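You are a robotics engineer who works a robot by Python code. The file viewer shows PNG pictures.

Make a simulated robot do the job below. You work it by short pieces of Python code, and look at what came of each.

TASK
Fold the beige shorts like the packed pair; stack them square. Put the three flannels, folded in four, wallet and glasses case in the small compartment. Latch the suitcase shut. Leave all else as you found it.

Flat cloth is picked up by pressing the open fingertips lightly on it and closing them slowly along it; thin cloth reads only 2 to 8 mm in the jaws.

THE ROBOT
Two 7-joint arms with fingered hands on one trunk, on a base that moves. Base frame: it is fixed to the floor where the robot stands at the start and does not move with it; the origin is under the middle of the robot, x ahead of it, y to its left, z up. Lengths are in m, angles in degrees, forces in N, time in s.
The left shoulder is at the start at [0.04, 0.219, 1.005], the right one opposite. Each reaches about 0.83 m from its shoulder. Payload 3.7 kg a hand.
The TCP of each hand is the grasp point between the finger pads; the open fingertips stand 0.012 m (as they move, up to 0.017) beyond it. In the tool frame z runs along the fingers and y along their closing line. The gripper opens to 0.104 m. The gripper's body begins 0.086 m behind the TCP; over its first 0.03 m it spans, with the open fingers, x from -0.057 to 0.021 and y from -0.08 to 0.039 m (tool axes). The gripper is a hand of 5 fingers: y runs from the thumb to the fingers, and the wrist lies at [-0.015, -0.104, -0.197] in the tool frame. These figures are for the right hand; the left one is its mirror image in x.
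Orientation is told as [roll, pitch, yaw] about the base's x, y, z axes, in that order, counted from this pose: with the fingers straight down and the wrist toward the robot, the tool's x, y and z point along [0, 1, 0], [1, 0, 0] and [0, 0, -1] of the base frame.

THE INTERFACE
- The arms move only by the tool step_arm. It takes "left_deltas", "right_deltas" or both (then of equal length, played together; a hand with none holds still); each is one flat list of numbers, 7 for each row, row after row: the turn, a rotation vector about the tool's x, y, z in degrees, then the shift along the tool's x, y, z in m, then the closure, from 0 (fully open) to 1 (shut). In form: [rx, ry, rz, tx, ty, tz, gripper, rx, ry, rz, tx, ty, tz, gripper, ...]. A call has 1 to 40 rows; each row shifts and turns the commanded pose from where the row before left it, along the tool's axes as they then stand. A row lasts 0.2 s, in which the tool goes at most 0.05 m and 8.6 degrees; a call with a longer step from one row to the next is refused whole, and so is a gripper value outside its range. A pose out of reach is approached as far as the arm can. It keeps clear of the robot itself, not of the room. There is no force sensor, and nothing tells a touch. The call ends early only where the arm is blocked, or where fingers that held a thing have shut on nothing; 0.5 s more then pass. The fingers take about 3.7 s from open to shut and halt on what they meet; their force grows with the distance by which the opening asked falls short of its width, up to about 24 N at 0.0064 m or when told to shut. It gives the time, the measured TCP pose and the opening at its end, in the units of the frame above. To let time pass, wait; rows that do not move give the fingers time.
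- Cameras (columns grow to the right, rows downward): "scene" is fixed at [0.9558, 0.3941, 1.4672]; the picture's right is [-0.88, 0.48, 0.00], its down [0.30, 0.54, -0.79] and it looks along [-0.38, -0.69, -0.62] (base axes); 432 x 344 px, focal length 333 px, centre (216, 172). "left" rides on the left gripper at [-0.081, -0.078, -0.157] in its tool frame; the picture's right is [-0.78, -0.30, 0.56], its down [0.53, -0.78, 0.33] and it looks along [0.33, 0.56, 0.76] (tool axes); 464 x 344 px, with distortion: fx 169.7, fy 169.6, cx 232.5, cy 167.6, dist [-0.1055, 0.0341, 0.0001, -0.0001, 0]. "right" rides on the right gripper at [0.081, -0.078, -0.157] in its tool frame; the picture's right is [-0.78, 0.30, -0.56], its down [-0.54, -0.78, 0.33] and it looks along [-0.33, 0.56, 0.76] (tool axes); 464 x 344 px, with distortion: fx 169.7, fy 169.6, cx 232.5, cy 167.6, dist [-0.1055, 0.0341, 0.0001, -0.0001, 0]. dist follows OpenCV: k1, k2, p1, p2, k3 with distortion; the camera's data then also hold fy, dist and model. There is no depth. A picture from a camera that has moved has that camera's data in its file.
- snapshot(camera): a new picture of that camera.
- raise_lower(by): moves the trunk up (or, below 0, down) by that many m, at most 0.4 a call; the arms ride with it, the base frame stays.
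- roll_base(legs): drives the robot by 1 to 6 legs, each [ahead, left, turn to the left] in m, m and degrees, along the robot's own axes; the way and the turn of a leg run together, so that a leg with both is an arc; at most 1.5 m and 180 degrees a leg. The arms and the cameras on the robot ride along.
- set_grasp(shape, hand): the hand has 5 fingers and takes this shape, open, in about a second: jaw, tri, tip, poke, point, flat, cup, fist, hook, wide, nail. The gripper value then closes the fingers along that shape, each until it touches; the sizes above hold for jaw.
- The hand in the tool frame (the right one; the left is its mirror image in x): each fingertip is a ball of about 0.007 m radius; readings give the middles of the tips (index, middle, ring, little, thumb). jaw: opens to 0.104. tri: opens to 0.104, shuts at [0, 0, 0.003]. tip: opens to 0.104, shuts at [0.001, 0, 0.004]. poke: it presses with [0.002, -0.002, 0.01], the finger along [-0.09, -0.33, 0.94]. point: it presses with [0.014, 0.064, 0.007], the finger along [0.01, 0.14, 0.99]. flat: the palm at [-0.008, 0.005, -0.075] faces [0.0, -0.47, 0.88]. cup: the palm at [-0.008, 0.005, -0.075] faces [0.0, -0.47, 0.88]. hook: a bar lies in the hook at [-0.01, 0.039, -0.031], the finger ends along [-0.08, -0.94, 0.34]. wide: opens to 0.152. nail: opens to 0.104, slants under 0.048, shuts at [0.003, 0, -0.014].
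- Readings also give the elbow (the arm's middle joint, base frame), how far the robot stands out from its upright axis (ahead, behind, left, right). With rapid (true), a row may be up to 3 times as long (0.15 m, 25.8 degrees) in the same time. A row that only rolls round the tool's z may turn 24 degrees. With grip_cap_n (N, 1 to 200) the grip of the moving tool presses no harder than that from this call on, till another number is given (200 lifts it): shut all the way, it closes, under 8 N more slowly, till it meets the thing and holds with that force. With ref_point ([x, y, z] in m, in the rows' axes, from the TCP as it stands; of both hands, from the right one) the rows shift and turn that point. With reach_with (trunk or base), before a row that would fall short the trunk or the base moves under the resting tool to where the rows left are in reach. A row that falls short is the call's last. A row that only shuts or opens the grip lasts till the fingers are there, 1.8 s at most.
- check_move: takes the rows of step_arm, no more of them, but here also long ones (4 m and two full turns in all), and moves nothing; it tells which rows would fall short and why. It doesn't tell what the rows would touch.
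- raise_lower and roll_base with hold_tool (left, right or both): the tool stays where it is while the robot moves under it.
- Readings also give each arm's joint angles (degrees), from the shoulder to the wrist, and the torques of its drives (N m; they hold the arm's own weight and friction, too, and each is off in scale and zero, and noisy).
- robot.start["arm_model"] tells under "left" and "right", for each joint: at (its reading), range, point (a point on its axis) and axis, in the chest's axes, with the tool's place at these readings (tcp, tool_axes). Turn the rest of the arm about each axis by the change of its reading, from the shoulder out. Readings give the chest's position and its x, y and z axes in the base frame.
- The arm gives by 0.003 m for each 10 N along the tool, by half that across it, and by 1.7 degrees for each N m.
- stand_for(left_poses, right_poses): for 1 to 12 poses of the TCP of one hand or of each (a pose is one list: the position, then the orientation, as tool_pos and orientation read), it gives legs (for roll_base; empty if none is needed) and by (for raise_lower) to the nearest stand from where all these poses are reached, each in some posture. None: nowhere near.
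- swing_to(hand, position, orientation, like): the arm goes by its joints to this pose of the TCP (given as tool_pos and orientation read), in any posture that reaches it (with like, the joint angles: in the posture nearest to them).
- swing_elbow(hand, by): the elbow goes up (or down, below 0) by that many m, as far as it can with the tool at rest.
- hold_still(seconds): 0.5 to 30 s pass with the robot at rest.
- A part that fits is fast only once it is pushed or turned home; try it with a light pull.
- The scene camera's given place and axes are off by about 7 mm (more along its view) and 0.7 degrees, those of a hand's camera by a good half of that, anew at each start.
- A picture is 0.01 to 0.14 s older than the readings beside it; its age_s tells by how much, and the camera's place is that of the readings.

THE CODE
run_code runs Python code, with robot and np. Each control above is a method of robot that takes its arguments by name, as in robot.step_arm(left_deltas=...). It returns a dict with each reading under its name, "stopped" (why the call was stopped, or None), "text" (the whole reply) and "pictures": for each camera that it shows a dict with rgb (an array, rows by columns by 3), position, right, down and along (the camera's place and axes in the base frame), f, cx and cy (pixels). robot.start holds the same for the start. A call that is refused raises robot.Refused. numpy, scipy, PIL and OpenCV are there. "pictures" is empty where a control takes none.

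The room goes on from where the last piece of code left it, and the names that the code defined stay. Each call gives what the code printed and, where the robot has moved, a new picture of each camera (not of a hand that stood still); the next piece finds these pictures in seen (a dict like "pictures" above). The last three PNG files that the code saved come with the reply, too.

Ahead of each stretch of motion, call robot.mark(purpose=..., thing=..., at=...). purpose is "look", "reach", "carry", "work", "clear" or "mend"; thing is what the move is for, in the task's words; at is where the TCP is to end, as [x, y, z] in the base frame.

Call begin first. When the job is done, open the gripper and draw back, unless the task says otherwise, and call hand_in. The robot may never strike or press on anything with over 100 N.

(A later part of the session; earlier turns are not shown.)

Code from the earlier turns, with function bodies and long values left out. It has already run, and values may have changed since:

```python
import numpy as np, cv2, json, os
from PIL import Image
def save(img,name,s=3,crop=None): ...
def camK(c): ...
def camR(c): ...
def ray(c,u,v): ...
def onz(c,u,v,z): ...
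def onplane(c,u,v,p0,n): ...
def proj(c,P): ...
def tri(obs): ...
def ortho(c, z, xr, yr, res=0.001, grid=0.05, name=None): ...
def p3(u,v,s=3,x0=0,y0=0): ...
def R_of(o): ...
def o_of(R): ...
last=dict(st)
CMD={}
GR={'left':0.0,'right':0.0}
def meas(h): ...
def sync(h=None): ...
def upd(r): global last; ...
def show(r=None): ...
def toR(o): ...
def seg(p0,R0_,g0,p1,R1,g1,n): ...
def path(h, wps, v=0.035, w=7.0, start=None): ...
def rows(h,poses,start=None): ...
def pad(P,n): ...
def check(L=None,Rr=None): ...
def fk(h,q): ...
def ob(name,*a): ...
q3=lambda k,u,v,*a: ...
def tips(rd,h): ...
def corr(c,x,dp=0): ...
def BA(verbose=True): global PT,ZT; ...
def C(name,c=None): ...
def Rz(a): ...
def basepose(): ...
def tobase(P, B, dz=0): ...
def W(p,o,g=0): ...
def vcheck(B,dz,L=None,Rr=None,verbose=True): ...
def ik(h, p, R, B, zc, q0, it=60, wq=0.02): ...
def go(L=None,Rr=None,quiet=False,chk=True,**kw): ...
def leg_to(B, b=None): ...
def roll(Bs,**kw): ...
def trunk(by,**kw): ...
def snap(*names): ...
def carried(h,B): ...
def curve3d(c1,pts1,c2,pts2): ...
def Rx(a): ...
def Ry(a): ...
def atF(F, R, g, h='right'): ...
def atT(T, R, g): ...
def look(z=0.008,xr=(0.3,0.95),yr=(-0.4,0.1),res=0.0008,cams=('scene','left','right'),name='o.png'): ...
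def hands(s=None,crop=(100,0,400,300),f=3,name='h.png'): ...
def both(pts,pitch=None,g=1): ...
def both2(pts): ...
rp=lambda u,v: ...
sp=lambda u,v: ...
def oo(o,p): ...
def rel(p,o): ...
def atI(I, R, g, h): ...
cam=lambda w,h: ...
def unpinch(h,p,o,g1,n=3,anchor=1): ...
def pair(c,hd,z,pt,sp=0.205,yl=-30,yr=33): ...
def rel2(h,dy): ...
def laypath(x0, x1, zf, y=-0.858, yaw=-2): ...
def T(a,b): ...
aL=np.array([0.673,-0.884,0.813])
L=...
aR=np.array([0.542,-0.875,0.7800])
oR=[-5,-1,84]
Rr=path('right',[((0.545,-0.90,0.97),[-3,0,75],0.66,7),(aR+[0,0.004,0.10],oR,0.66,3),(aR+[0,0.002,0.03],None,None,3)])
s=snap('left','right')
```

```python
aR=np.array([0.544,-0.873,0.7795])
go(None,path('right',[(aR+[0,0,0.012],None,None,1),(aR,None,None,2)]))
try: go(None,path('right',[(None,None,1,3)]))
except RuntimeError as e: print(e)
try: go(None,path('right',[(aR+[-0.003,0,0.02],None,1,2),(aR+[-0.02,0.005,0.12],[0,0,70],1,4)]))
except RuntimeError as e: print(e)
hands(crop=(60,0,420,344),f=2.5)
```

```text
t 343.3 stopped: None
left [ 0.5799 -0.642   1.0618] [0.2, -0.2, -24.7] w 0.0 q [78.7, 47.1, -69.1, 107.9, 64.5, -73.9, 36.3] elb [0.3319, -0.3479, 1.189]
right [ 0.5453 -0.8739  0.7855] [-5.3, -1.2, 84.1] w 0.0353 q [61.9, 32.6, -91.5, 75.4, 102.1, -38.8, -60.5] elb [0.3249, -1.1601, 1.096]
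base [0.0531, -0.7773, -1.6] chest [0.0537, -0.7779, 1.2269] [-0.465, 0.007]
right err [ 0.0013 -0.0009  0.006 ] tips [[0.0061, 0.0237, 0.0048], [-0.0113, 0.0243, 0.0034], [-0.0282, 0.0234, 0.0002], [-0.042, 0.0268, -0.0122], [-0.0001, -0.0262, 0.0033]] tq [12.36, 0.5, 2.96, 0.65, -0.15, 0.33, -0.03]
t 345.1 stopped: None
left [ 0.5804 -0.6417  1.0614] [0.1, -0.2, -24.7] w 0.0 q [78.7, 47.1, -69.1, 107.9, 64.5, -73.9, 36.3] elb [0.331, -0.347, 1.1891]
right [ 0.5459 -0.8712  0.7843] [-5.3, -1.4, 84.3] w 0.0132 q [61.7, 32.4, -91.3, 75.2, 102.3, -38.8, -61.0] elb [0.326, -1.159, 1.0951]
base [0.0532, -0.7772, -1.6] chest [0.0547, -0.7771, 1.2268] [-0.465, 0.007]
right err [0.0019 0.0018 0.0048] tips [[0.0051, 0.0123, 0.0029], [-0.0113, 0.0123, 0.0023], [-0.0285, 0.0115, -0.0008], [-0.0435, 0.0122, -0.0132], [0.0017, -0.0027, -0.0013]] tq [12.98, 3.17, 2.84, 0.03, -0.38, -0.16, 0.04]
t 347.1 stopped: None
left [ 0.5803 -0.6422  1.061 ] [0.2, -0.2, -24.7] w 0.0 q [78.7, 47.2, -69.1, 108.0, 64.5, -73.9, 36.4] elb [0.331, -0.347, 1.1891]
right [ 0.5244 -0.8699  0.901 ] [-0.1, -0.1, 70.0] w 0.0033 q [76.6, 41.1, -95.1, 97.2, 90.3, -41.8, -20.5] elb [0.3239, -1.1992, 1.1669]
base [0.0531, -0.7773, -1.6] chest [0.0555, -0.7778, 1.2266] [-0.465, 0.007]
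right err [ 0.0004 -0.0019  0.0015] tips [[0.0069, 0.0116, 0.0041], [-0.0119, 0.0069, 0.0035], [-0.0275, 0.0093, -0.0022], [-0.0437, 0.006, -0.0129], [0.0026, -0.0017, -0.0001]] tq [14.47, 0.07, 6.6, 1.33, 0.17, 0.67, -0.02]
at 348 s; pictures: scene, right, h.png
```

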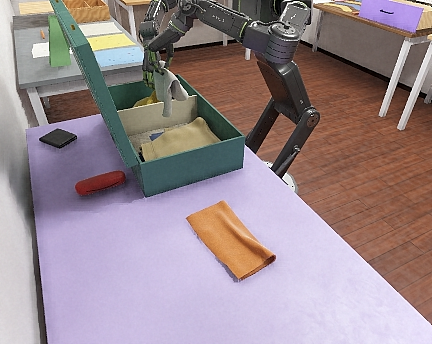

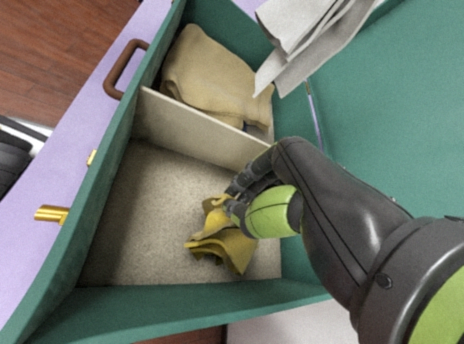

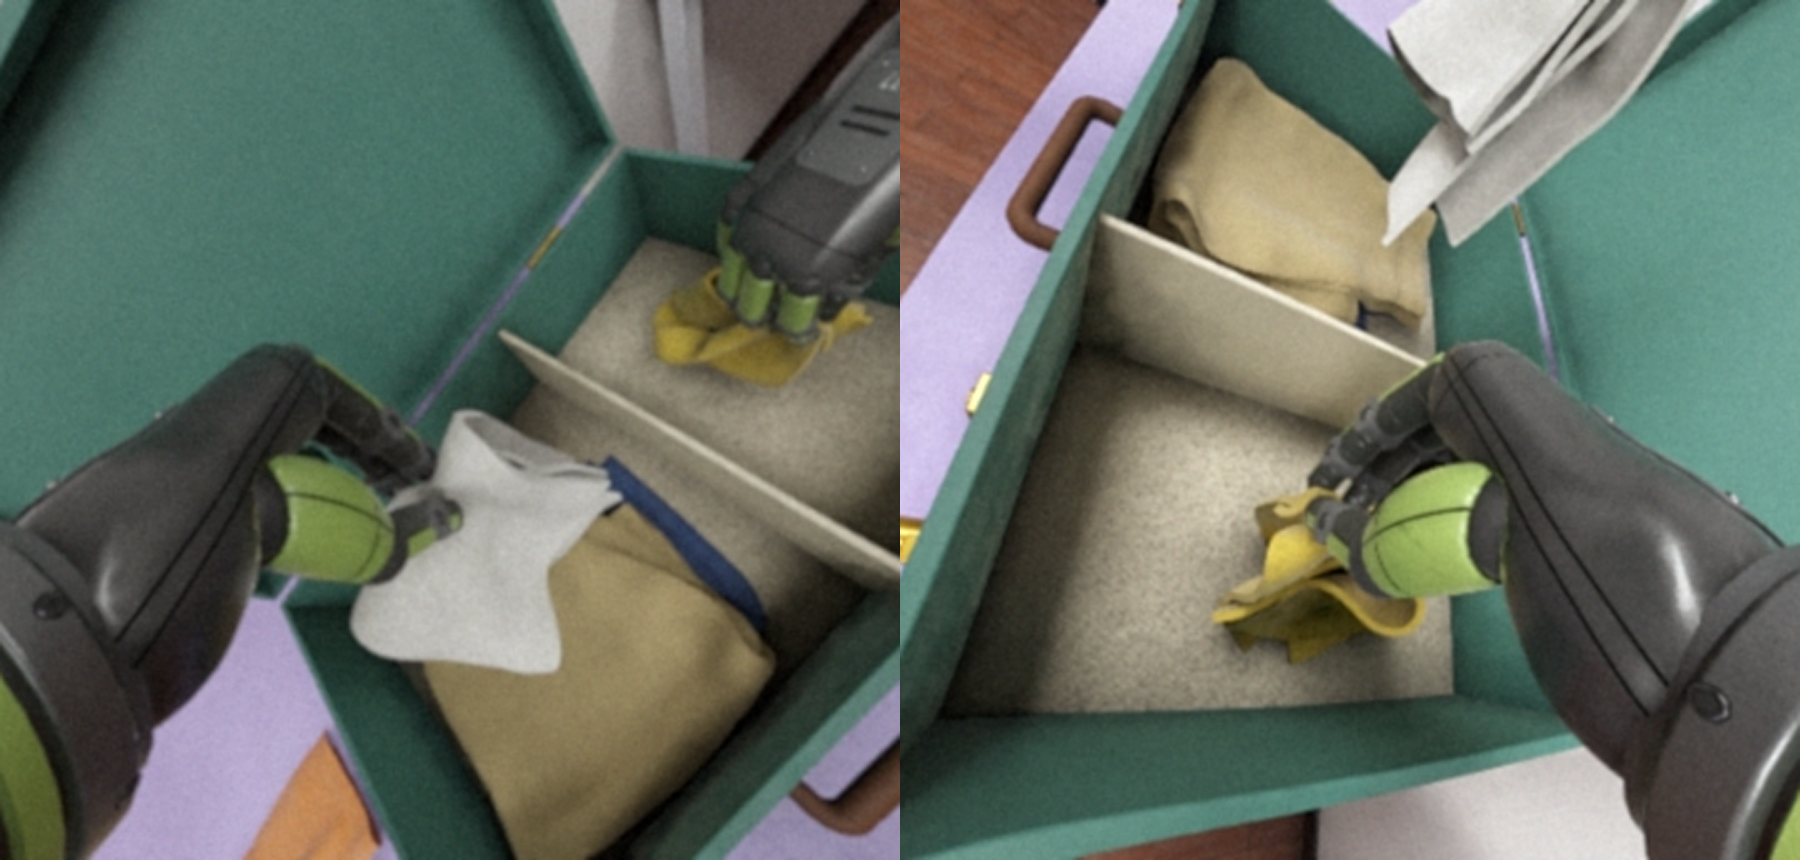

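```python
robot.mark(purpose='mend',thing='yellow flannel (take it out to refold)',at=[0.55,-0.90,1.29])
Rr=path('right',[((0.53,-0.875,1.10),[0,-15,45],1,6),((0.57,-0.90,1.29),[0,-45,15],1,7)])
print([round(np.linalg.norm(cam(CMD['left'],'left')-cam(b,'right')),3) for b in Rr])
try: go(None,Rr)
except RuntimeError as e: print(e)
s=snap('left','right','scene')
hands(s,crop=(60,0,420,344),f=2.5)
save(s['scene']['rgb'],'s.png',8,crop=(100,0,230,130))
```

```text
[np.float64(0.273), np.float64(0.261), np.float64(0.25), np.float64(0.243), np.float64(0.237), np.float64(0.235), np.float64(0.237), np.float64(0.237), np.float64(0.238), np.float64(0.239), np.float64(0.239), np.float64(0.24), np.float64(0.241)]
t 351.1 stopped: None
left [ 0.5805 -0.6425  1.0609] [0.2, -0.1, -24.7] w 0.0 q [78.6, 47.1, -69.2, 108.0, 64.4, -73.8, 36.3] elb [0.331, -0.3471, 1.1901]
right [ 0.5699 -0.9019  1.2913] [0.4, -45.2, 14.6] w 0.001 q [101.3, 51.8, -74.1, 127.1, 36.7, -66.0, 70.0] elb [0.284, -1.242, 1.2749]
base [0.0531, -0.7773, -1.6] chest [0.0552, -0.7783, 1.2274] [-0.465, 0.007]
right err [-0.0001 -0.0019  0.0013] tips [[0.0017, 0.0126, 0.0047], [-0.0107, 0.0068, 0.0032], [-0.0275, 0.0093, -0.0022], [-0.043, 0.004, -0.013], [0.0017, -0.0033, 0.001]] tq [12.12, -0.84, 5.48, -1.92, -1.19, 0.55, -0.06]
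at 352 s; pictures: scene, right, h.png, s.png
```

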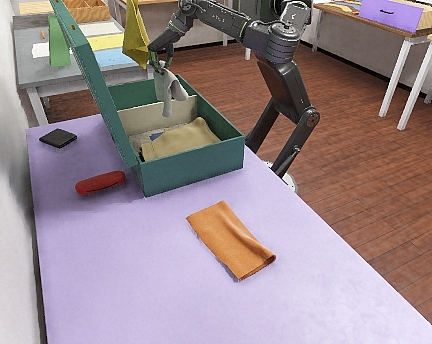

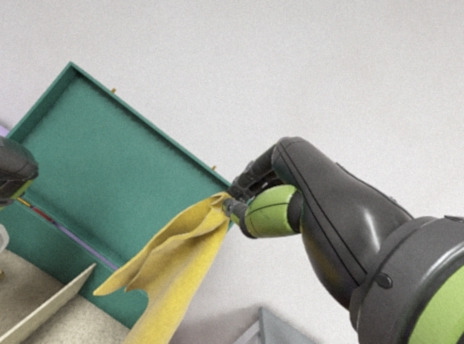

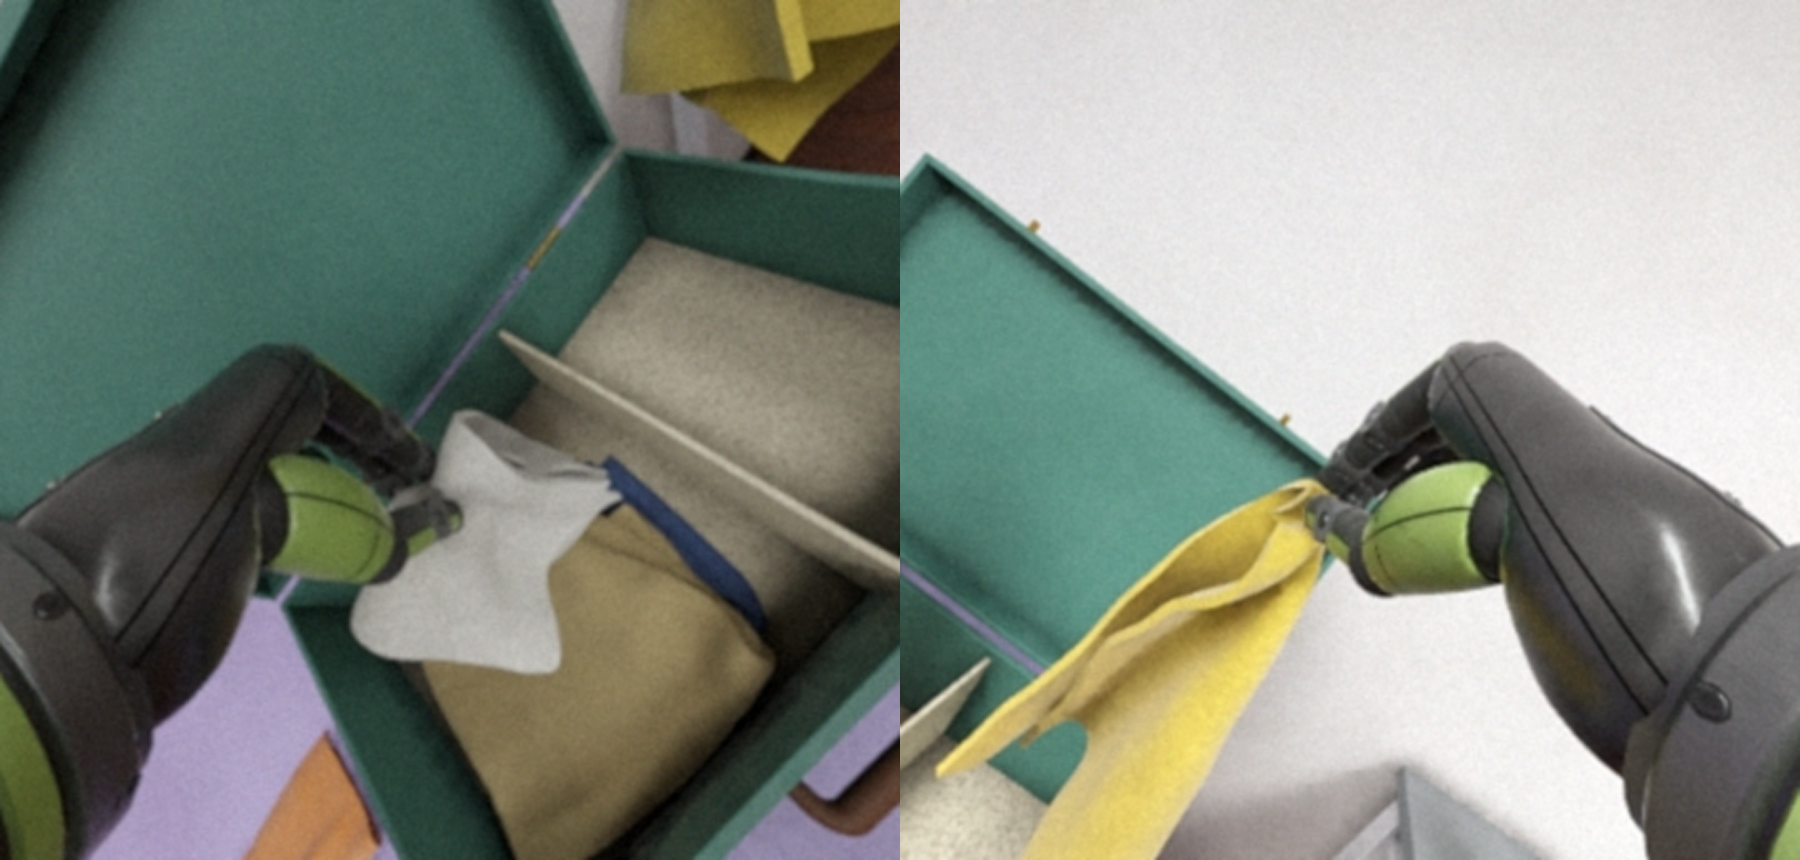

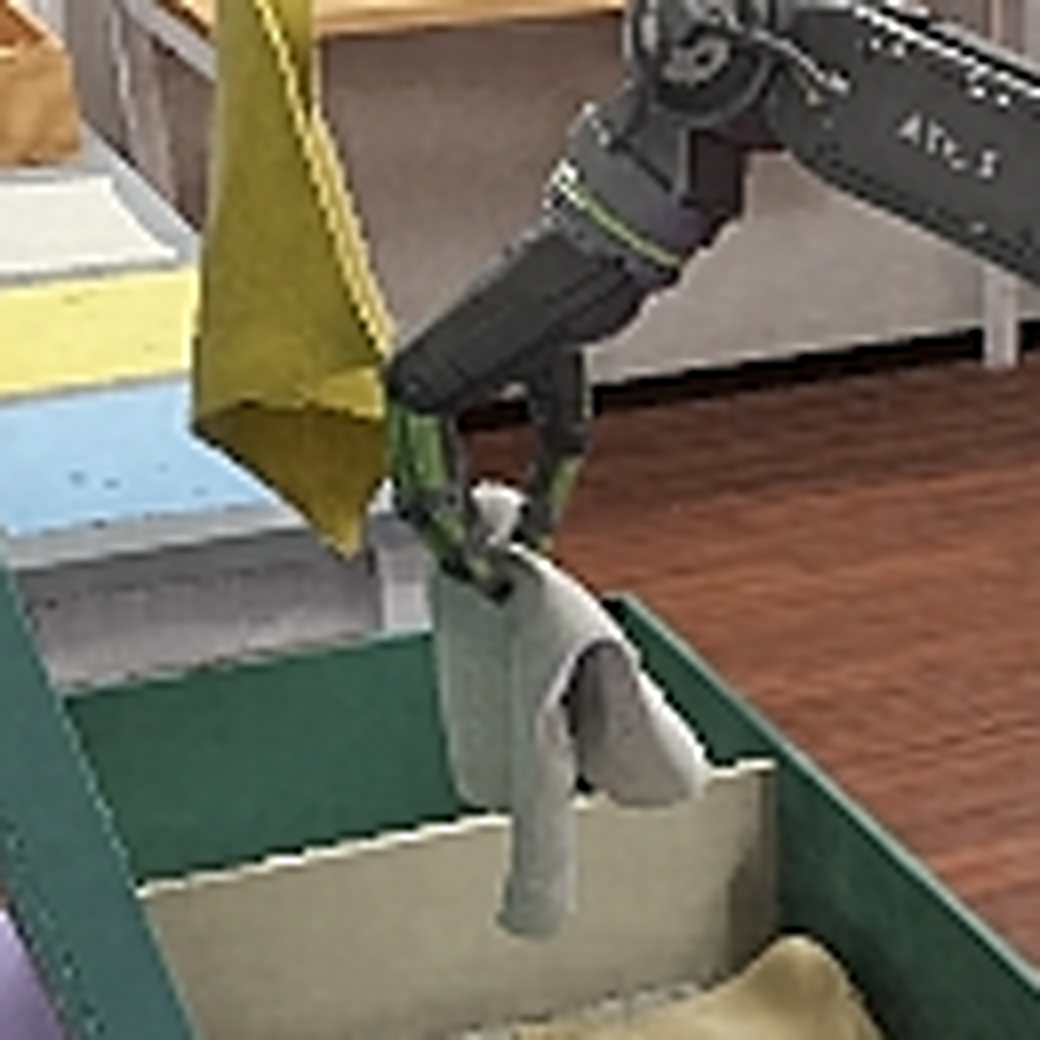

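```python
snap('scene','left','right')
print(CMD,GR)
```

```text
{'left': (array([ 0.58, -0.64,  1.06]), array([[ 0.4226,  0.9063,  0.    ],
       [ 0.9063, -0.4226,  0.    ],
       [ 0.    ,  0.    , -1.    ]])), 'right': (array([ 0.57, -0.9 ,  1.29]), array([[-0.2588,  0.683 ,  0.683 ],
       [ 0.9659,  0.183 ,  0.183 ],
       [ 0.    ,  0.7071, -0.7071]]))} {'left': 1.0, 'right': 1.0}
at 355 s; pictures: none, as the robot has not moved
```

```python
s=snap('scene','left','right')
save(s['scene']['rgb'],'s0.png',3)
hands(s,crop=(0,0,464,344),f=2,name='h0.png')
show()
print(C('scene',s['scene'])['position'])
```

```text
t 351.1 stopped: None
left [ 0.5805 -0.6425  1.0609] [0.2, -0.1, -24.7] w 0.0 q [78.6, 47.1, -69.2, 108.0, 64.4, -73.8, 36.3] elb [0.331, -0.3471, 1.1901]
right [ 0.5699 -0.9019  1.2913] [0.4, -45.2, 14.6] w 0.001 q [101.3, 51.8, -74.1, 127.1, 36.7, -66.0, 70.0] elb [0.284, -1.242, 1.2749]
base [0.0531, -0.7773, -1.6] chest [0.0552, -0.7783, 1.2274] [-0.465, 0.007]
[0.9515 0.3906 1.4681]
at 356 s; pictures: s0.png, h0.png
```

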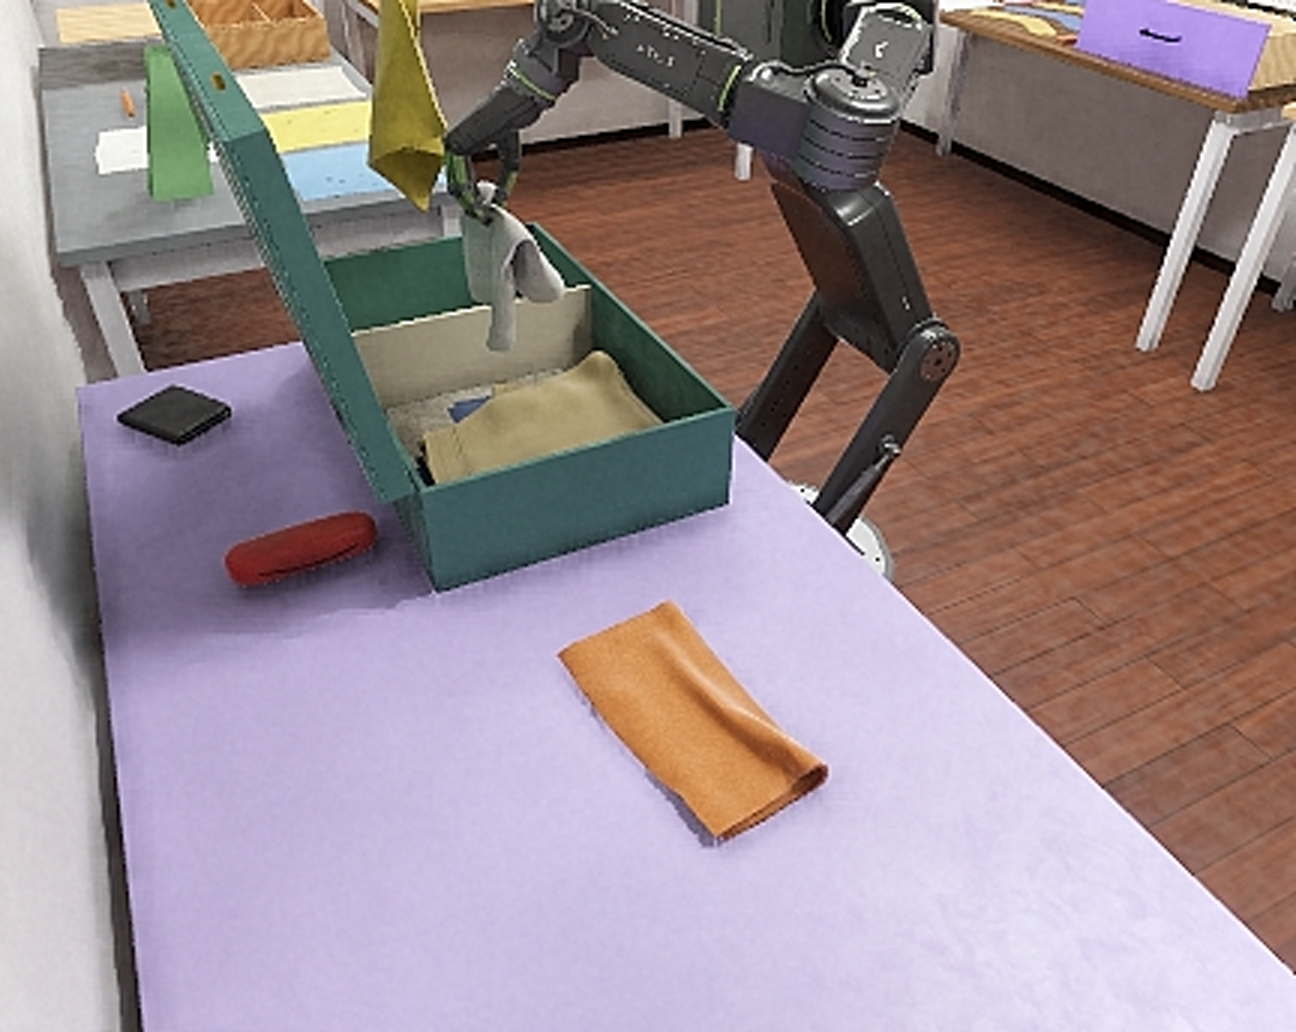

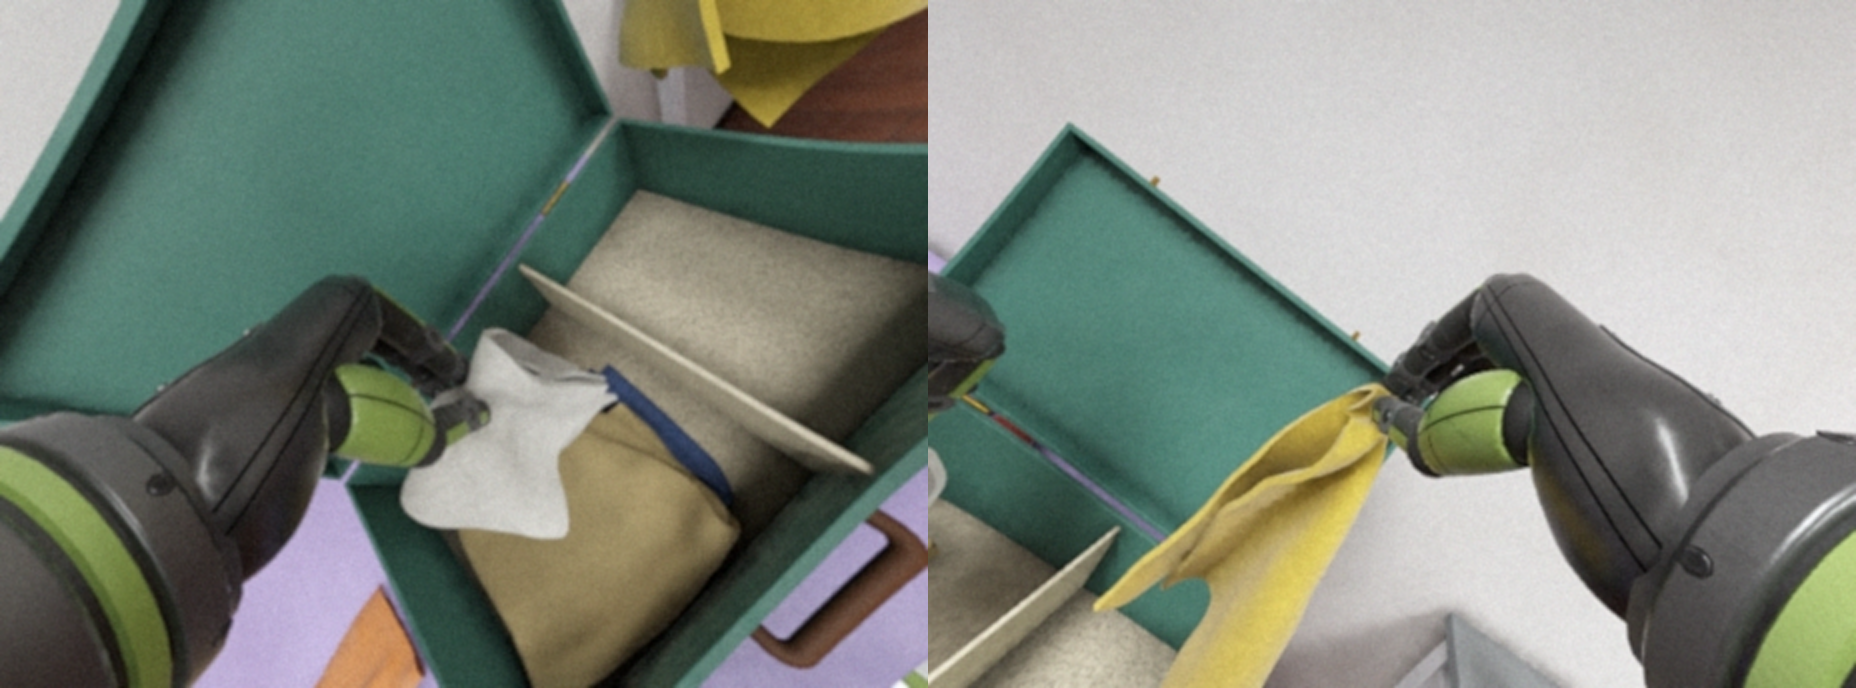

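```python
lp=laypath(0.500,0.670,0.772,y=-0.868)
L=path('left',[((0.53,-0.76,1.065),[0,0,-13],1,4),((0.505,-0.85,1.045),[0,0,-4],1,3),((0.50,-0.866,0.99),[0,0,-2],1,2),(lp[0][0],lp[0][1],1,3)])
Rr=path('right',[((0.56,-1.07,1.29),[0,-45,25],1,6)])
robot.mark(purpose='carry',thing='white flannel',at=list(lp[-1][0]))
go(L,Rr)
s=snap('scene','left','right'); hands(s,crop=(0,0,464,344),f=2,name='h1.png')
```

```text
t 359.8 stopped: None
left [ 0.5004 -0.8676  0.9076] [0.3, 0.1, -2.0] w 0.0 q [69.6, 6.3, -91.3, 98.3, 32.4, -90.9, 91.9] elb [0.3961, -0.554, 1.1161]
right [ 0.5592 -1.0716  1.2905] [0.2, -45.2, 24.6] w 0.001 q [98.0, 82.0, -72.3, 116.1, 83.1, -31.7, 18.5] elb [0.1382, -1.3119, 1.2421]
base [0.0531, -0.7773, -1.6] chest [0.0544, -0.7806, 1.2266] [-0.465, 0.007]
left err [ 0.0004 -0.0014  0.0006] tips [[-0.0075, 0.0091, 0.0064], [0.01, 0.0042, 0.0043], [0.0277, 0.0005, -0.0002], [0.0429, 0.0017, -0.0142], [-0.0043, -0.0091, 0.0029]] tq [14.06, -1.26, 5.84, 1.8, -0.87, 0.14, 0.08]
right err [-0.0008 -0.0016  0.0005] tips [[0.0017, 0.0126, 0.0047], [-0.0107, 0.0068, 0.0032], [-0.0275, 0.0093, -0.0022], [-0.043, 0.004, -0.013], [0.0024, -0.0026, 0.0005]] tq [8.41, -2.29, 6.12, -1.39, -0.41, 1.25, 0.06]
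at 360 s; pictures: scene, right, left, h1.png
```

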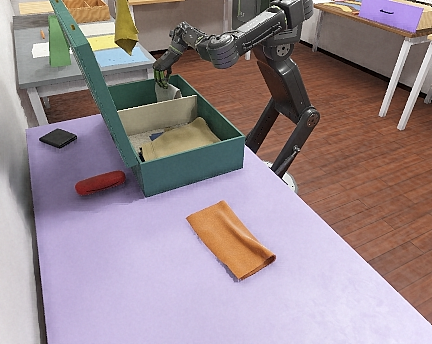

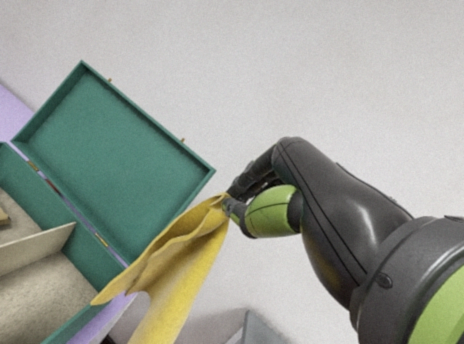

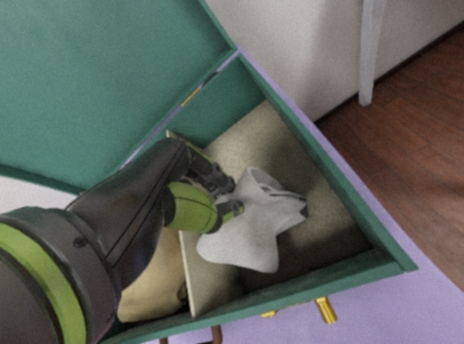

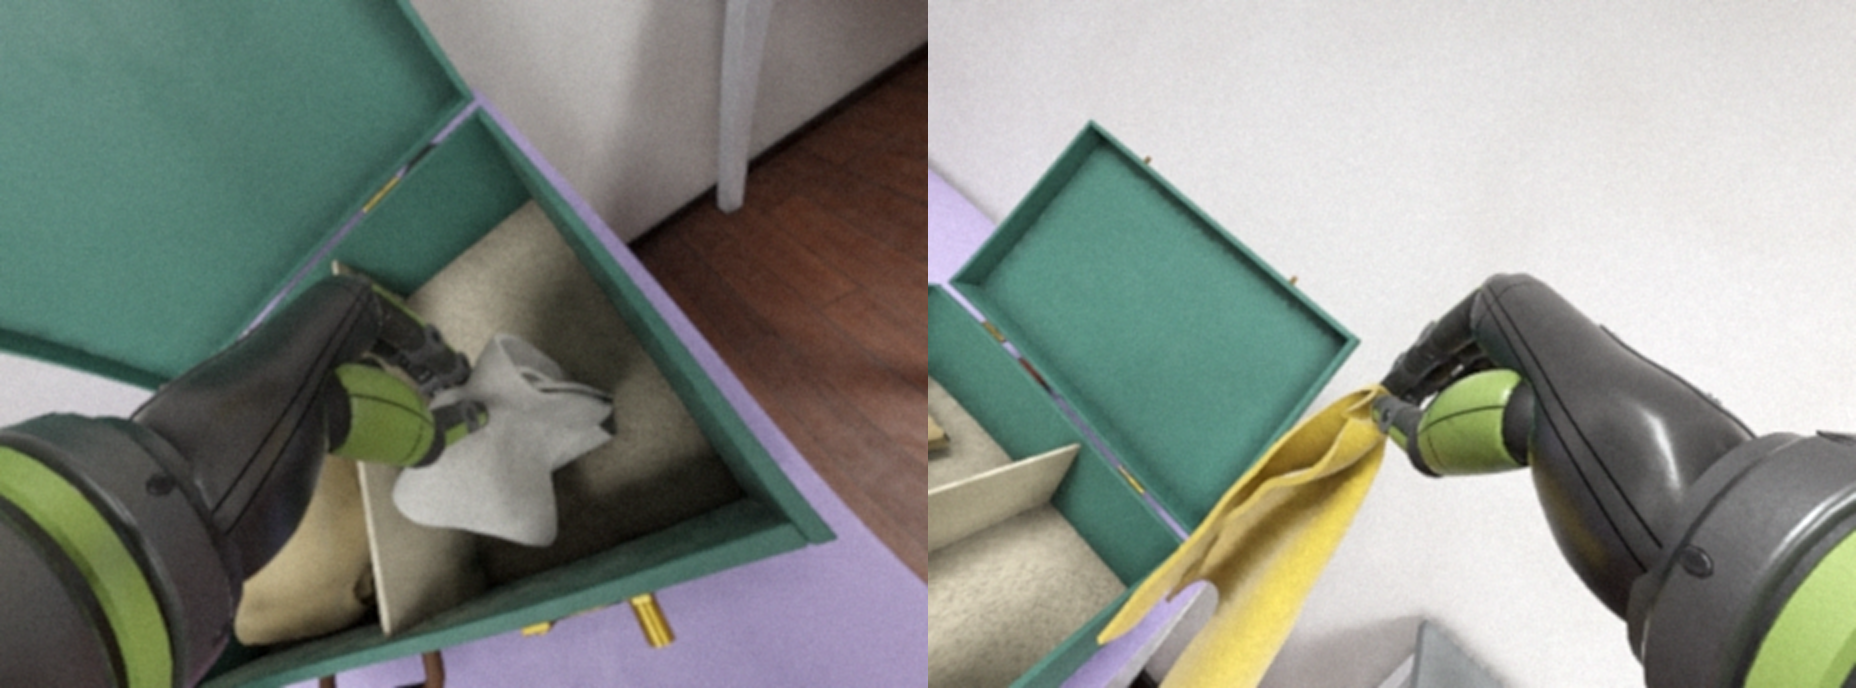

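```python
S_latchR=s
L=path('left',[(lp[i][0],lp[i][1],1,n) for i,n in zip(range(1,6),(1,2,2,2,1))])
go(L)
s=snap('scene','left','right'); hands(s,crop=(0,0,464,344),f=2,name='h2.png')
```

```text
t 366.0 stopped: None
left [ 0.6716 -0.875   0.8006] [-0.1, 6.0, -2.1] w 0.0 q [65.5, -20.0, -84.3, 15.1, 45.8, -48.3, 49.4] elb [0.361, -0.6951, 1.109]
right [ 0.5589 -1.0726  1.2901] [0.3, -45.2, 24.9] w 0.001 q [97.9, 81.9, -72.3, 116.0, 83.9, -31.6, 17.7] elb [0.1382, -1.3119, 1.2421]
base [0.0531, -0.7773, -1.6] chest [0.0542, -0.7821, 1.2269] [-0.465, 0.007]
left err [ 0.0016 -0.0028  0.0006] tips [[-0.0075, 0.0091, 0.0064], [0.01, 0.0042, 0.0043], [0.0277, 0.0005, -0.0002], [0.0429, 0.0017, -0.0142], [-0.0043, -0.0091, 0.0029]] tq [16.02, -2.36, 0.59, 1.72, -0.58, 0.73, 0.25]
at 367 s; pictures: scene, left, h2.png
```

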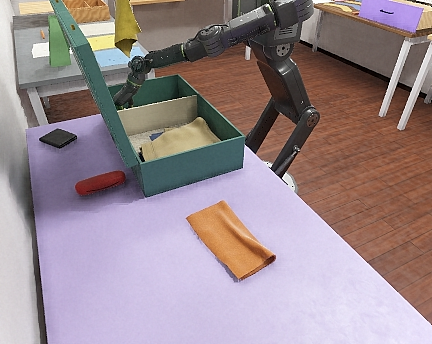

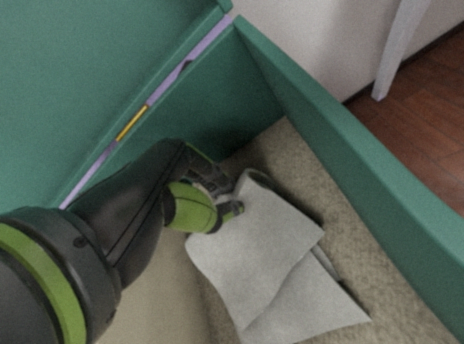

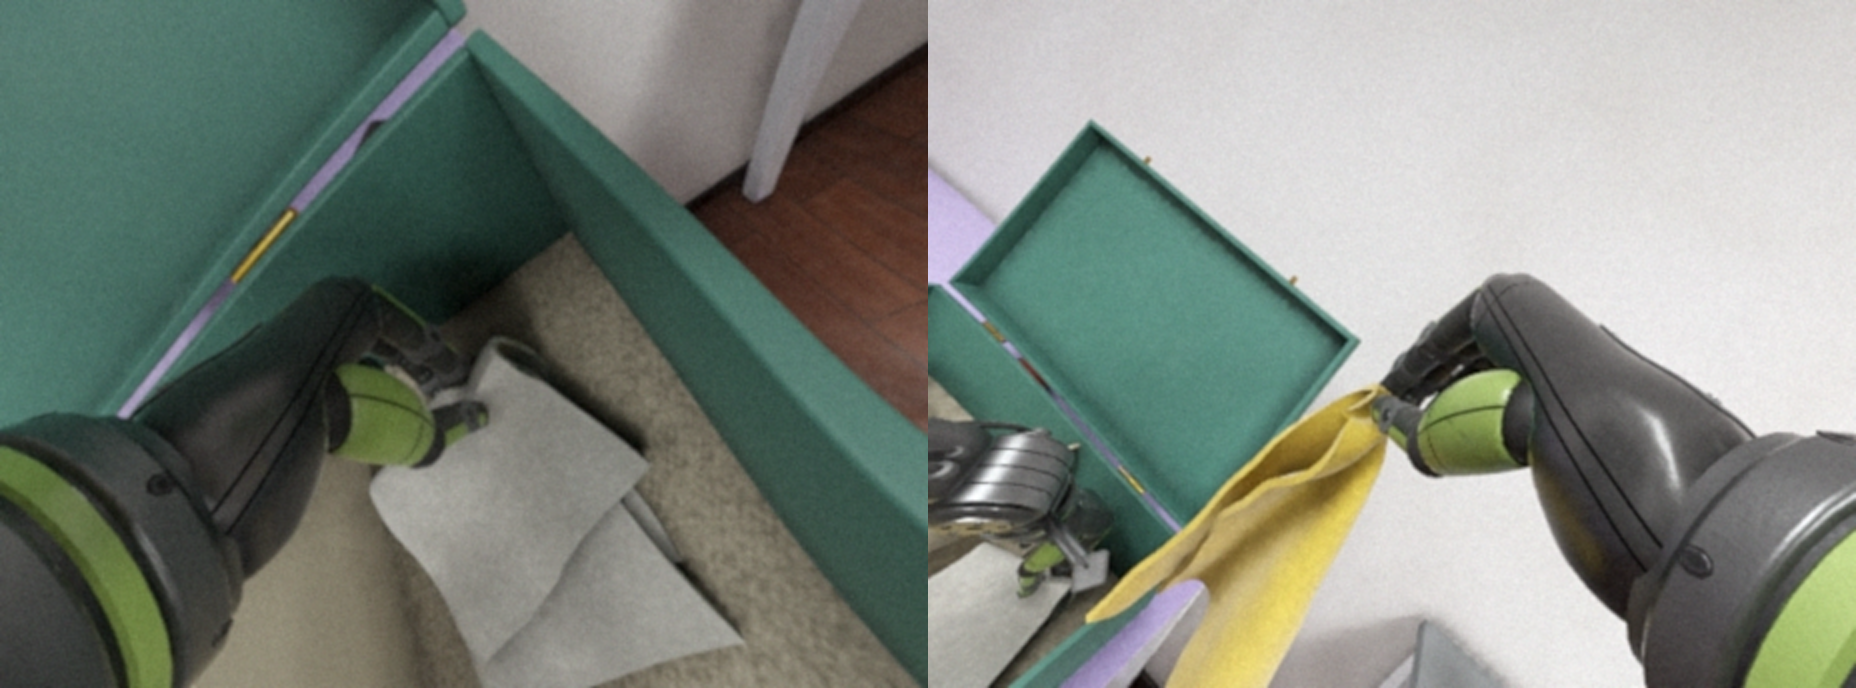

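```python
c=C('left',s['left'])
im=ortho(c,0.783,(0.42,0.75),(-0.99,-0.74),0.0004)
im2=ortho(C('right',s['right']),0.783,(0.42,0.75),(-0.99,-0.74),0.0004)
Image.fromarray(np.hstack([im,im2])).save('o1.png')
save(s['left']['rgb'],'l1.png',5,(160,150,400,344))
for nm,(u,v,z) in dict(top=(648/2,465/2,0.79),l3=(742/2,643/2,0.777),l4=(682/2,562/2,0.775),foldtop=(487/2,672/2,0.79)).items(): print(nm,onz(c,u,v,z))
```

```text
top [ 0.6003 -0.9388  0.79  ]
l3 [ 0.5301 -0.9311  0.777 ]
l4 [ 0.559  -0.9276  0.775 ]
foldtop [ 0.5468 -0.8213  0.79  ]
at 367 s; pictures: o1.png, l1.png
```

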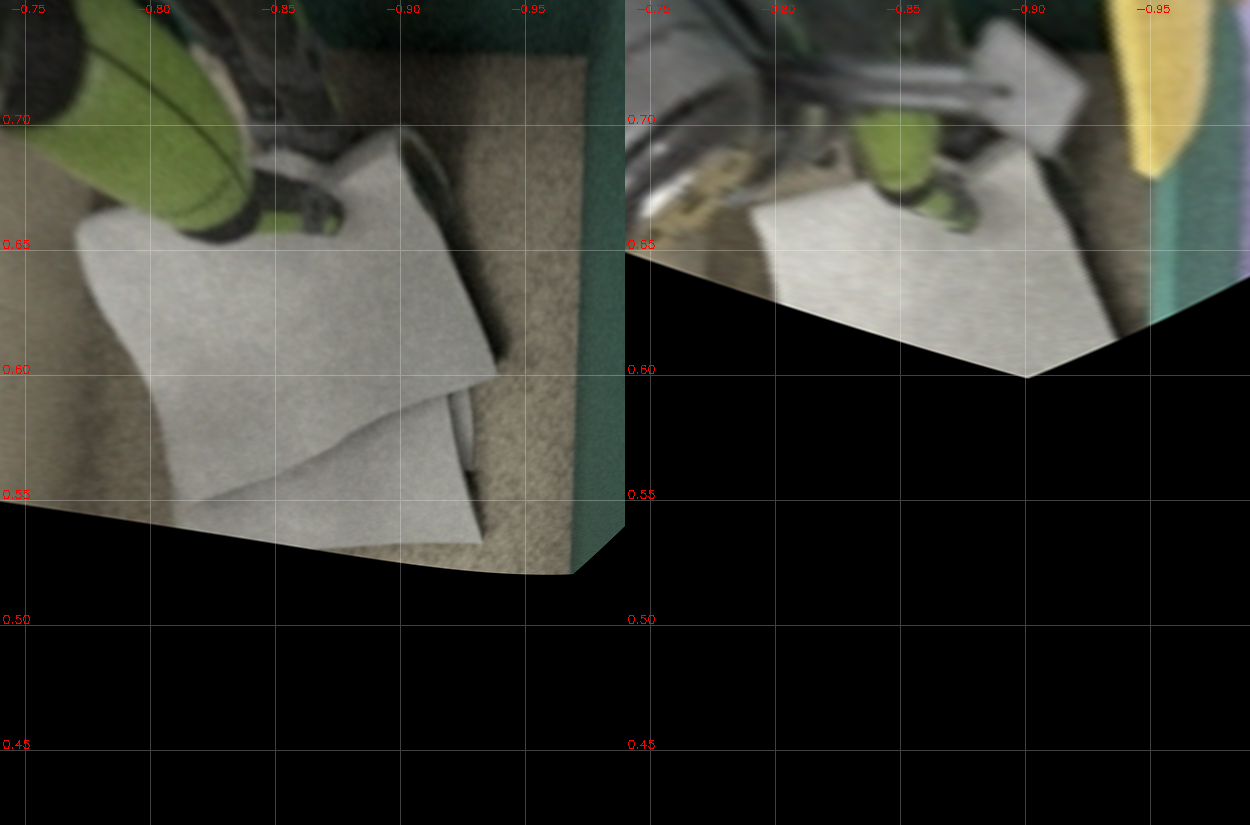

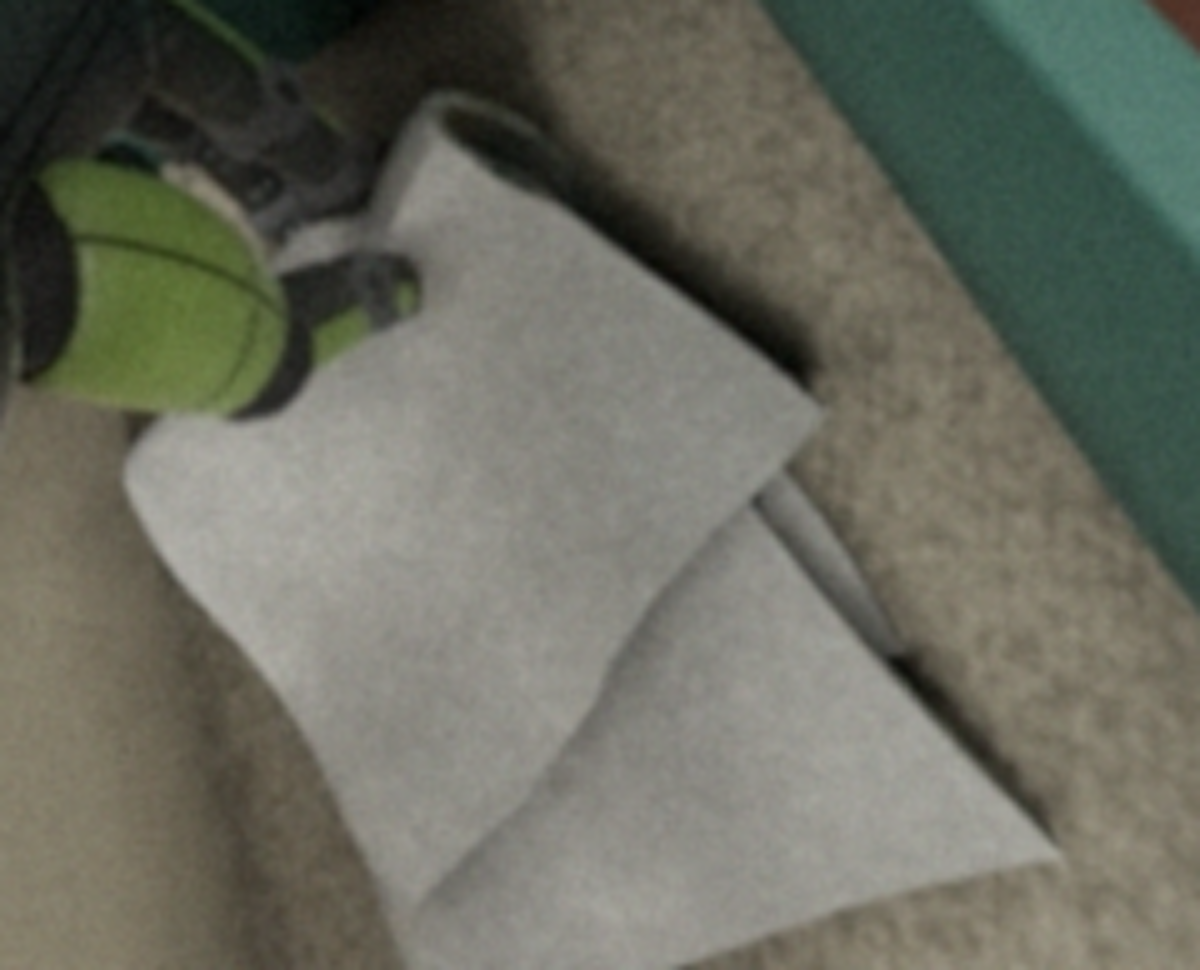

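```python
robot.mark(purpose='clear',thing='white flannel',at=[0.60,-0.865,0.93])
p0=np.array([0.671,-0.874,0.7965])
wp=[(p0,[0,2,-2],0.97,1)]
for g in (0.8,0.62,0.45):
    wp.append((p0-R_of([0,0,-2])[:,1]*0.052*(1-g),[0,0,-2],g,2))
wp+=[((0.64,-0.872,0.835),[0,0,-2],0.42,2),((0.60,-0.865,0.92),[0,0,-2],0.42,3)]
L=path('left',wp)
go(L)
s=snap('scene','left','right')
c=C('left',s['left'])
im=ortho(c,0.783,(0.42,0.75),(-0.99,-0.74),0.0004)
im2=ortho(C('right',s['right']),0.783,(0.42,0.75),(-0.99,-0.74),0.0004)
Image.fromarray(np.hstack([im,im2])).save('o2.png')
save(s['left']['rgb'],'l2.png',5,(160,130,400,324))
```

```text
t 370.1 stopped: None
left [ 0.6009 -0.8661  0.9203] [0.2, -0.1, -2.0] w 0.0611 q [75.1, 4.1, -90.2, 78.0, 39.0, -77.1, 79.8] elb [0.406, -0.567, 1.146]
right [ 0.5598 -1.0721  1.2902] [0.3, -45.2, 24.9] w 0.001 q [97.9, 82.0, -72.3, 115.9, 84.1, -31.5, 17.5] elb [0.137, -1.312, 1.2422]
base [0.0531, -0.7773, -1.6] chest [0.0552, -0.7809, 1.2272] [-0.465, 0.007]
left err [ 0.0009 -0.0011  0.0003] tips [[-0.0056, 0.0371, 0.0039], [0.0107, 0.0376, 0.0039], [0.0284, 0.0386, -0.0003], [0.0428, 0.0394, -0.0123], [-0.0003, -0.0388, 0.0028]] tq [16.16, -1.82, 5.36, 1.43, -0.74, 0.19, 0.02]
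at 370 s; pictures: scene, left, o2.png, l2.png
```

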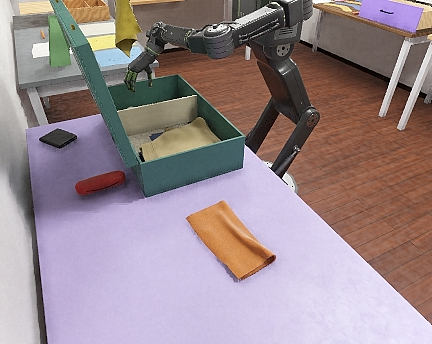

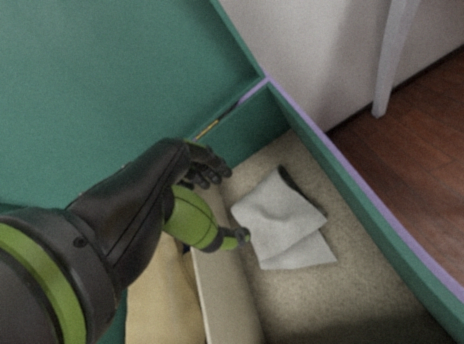

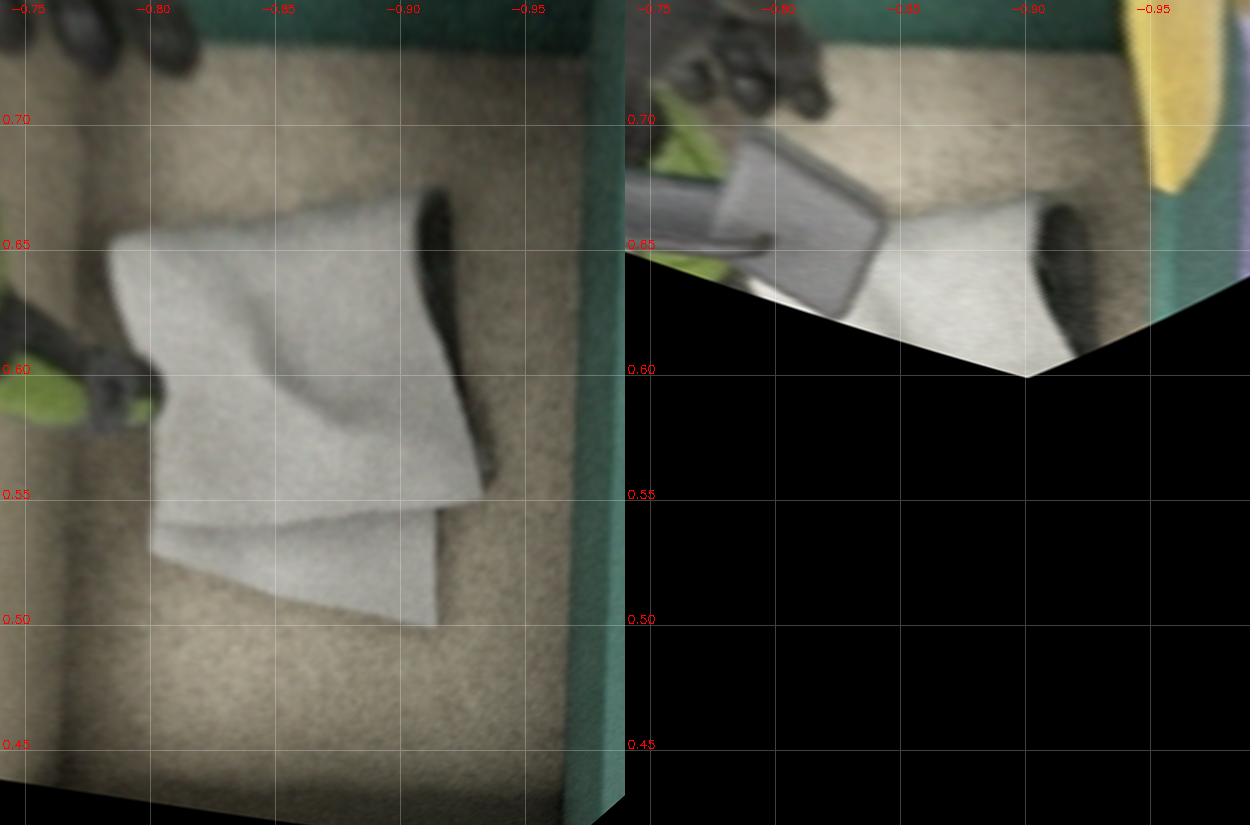

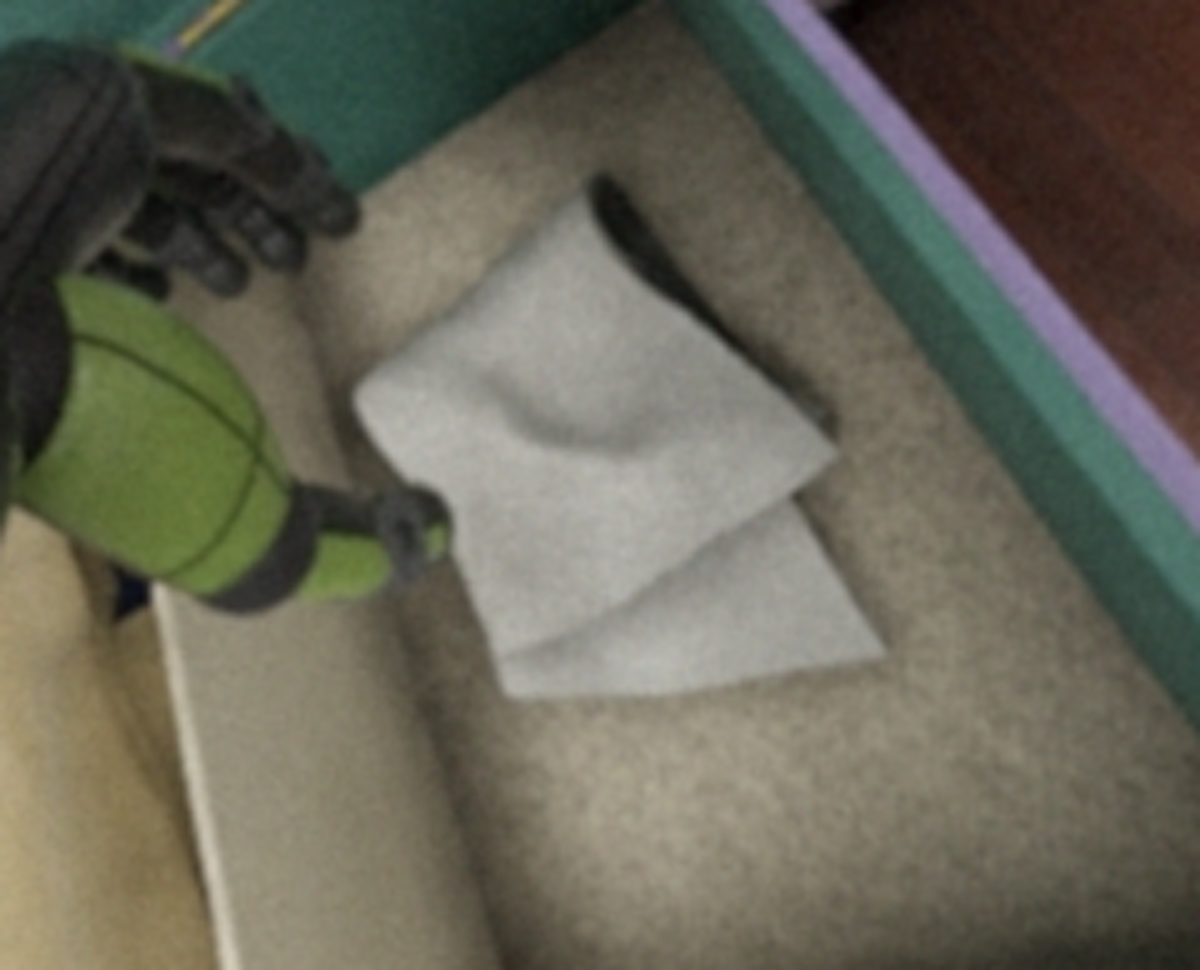

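```python
robot.mark(purpose='mend',thing='white flannel',at=[0.527,-0.897,0.782])
L=path('left',[((0.545,-0.888,0.86),[0,-1,-3],0.7,3),((0.527,-0.896,0.805),[0,-1,-3],0.81,3)])
go(L)
s=snap('left')
c=C('left',s['left'])
im=ortho(c,0.777,(0.44,0.64),(-0.98,-0.78),0.0003)
Image.fromarray(im).save('o3.png')
save(s['left']['rgb'],'l3.png',5,(160,110,400,304))
p,R=meas('left'); print([np.round(p+R@np.array(t),4) for t in last['left_fingertips']])
```

```text
t 371.8 stopped: None
left [ 0.5277 -0.8973  0.8048] [0.4, -0.9, -2.8] w 0.0208 q [62.7, -1.3, -99.4, 76.9, 25.3, -74.9, 92.5] elb [0.377, -0.5958, 1.0789]
right [ 0.5593 -1.072   1.2904] [0.3, -45.2, 24.9] w 0.001 q [97.9, 81.9, -72.3, 115.9, 84.0, -31.6, 17.6] elb [0.138, -1.312, 1.2421]
base [0.0531, -0.7773, -1.6] chest [0.0545, -0.7811, 1.2269] [-0.465, 0.007]
left err [ 0.0007 -0.0013 -0.0002] tips [[-0.0064, 0.0154, 0.0046], [0.0106, 0.0171, 0.0049], [0.0267, 0.0184, -0.0006], [0.0434, 0.0201, -0.013], [-0.0011, -0.016, 0.0017]] tq [14.08, -2.33, 4.96, 2.79, -0.81, -0.01, 0.09]
[array([ 0.5428, -0.9044,  0.8004]), array([ 0.5454, -0.8875,  0.8002]), array([ 0.5474, -0.8715,  0.8059]), array([ 0.5497, -0.855 ,  0.8184]), array([ 0.5117, -0.8976,  0.8028])]
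at 372 s; pictures: scene, left, o3.png, l3.png
```

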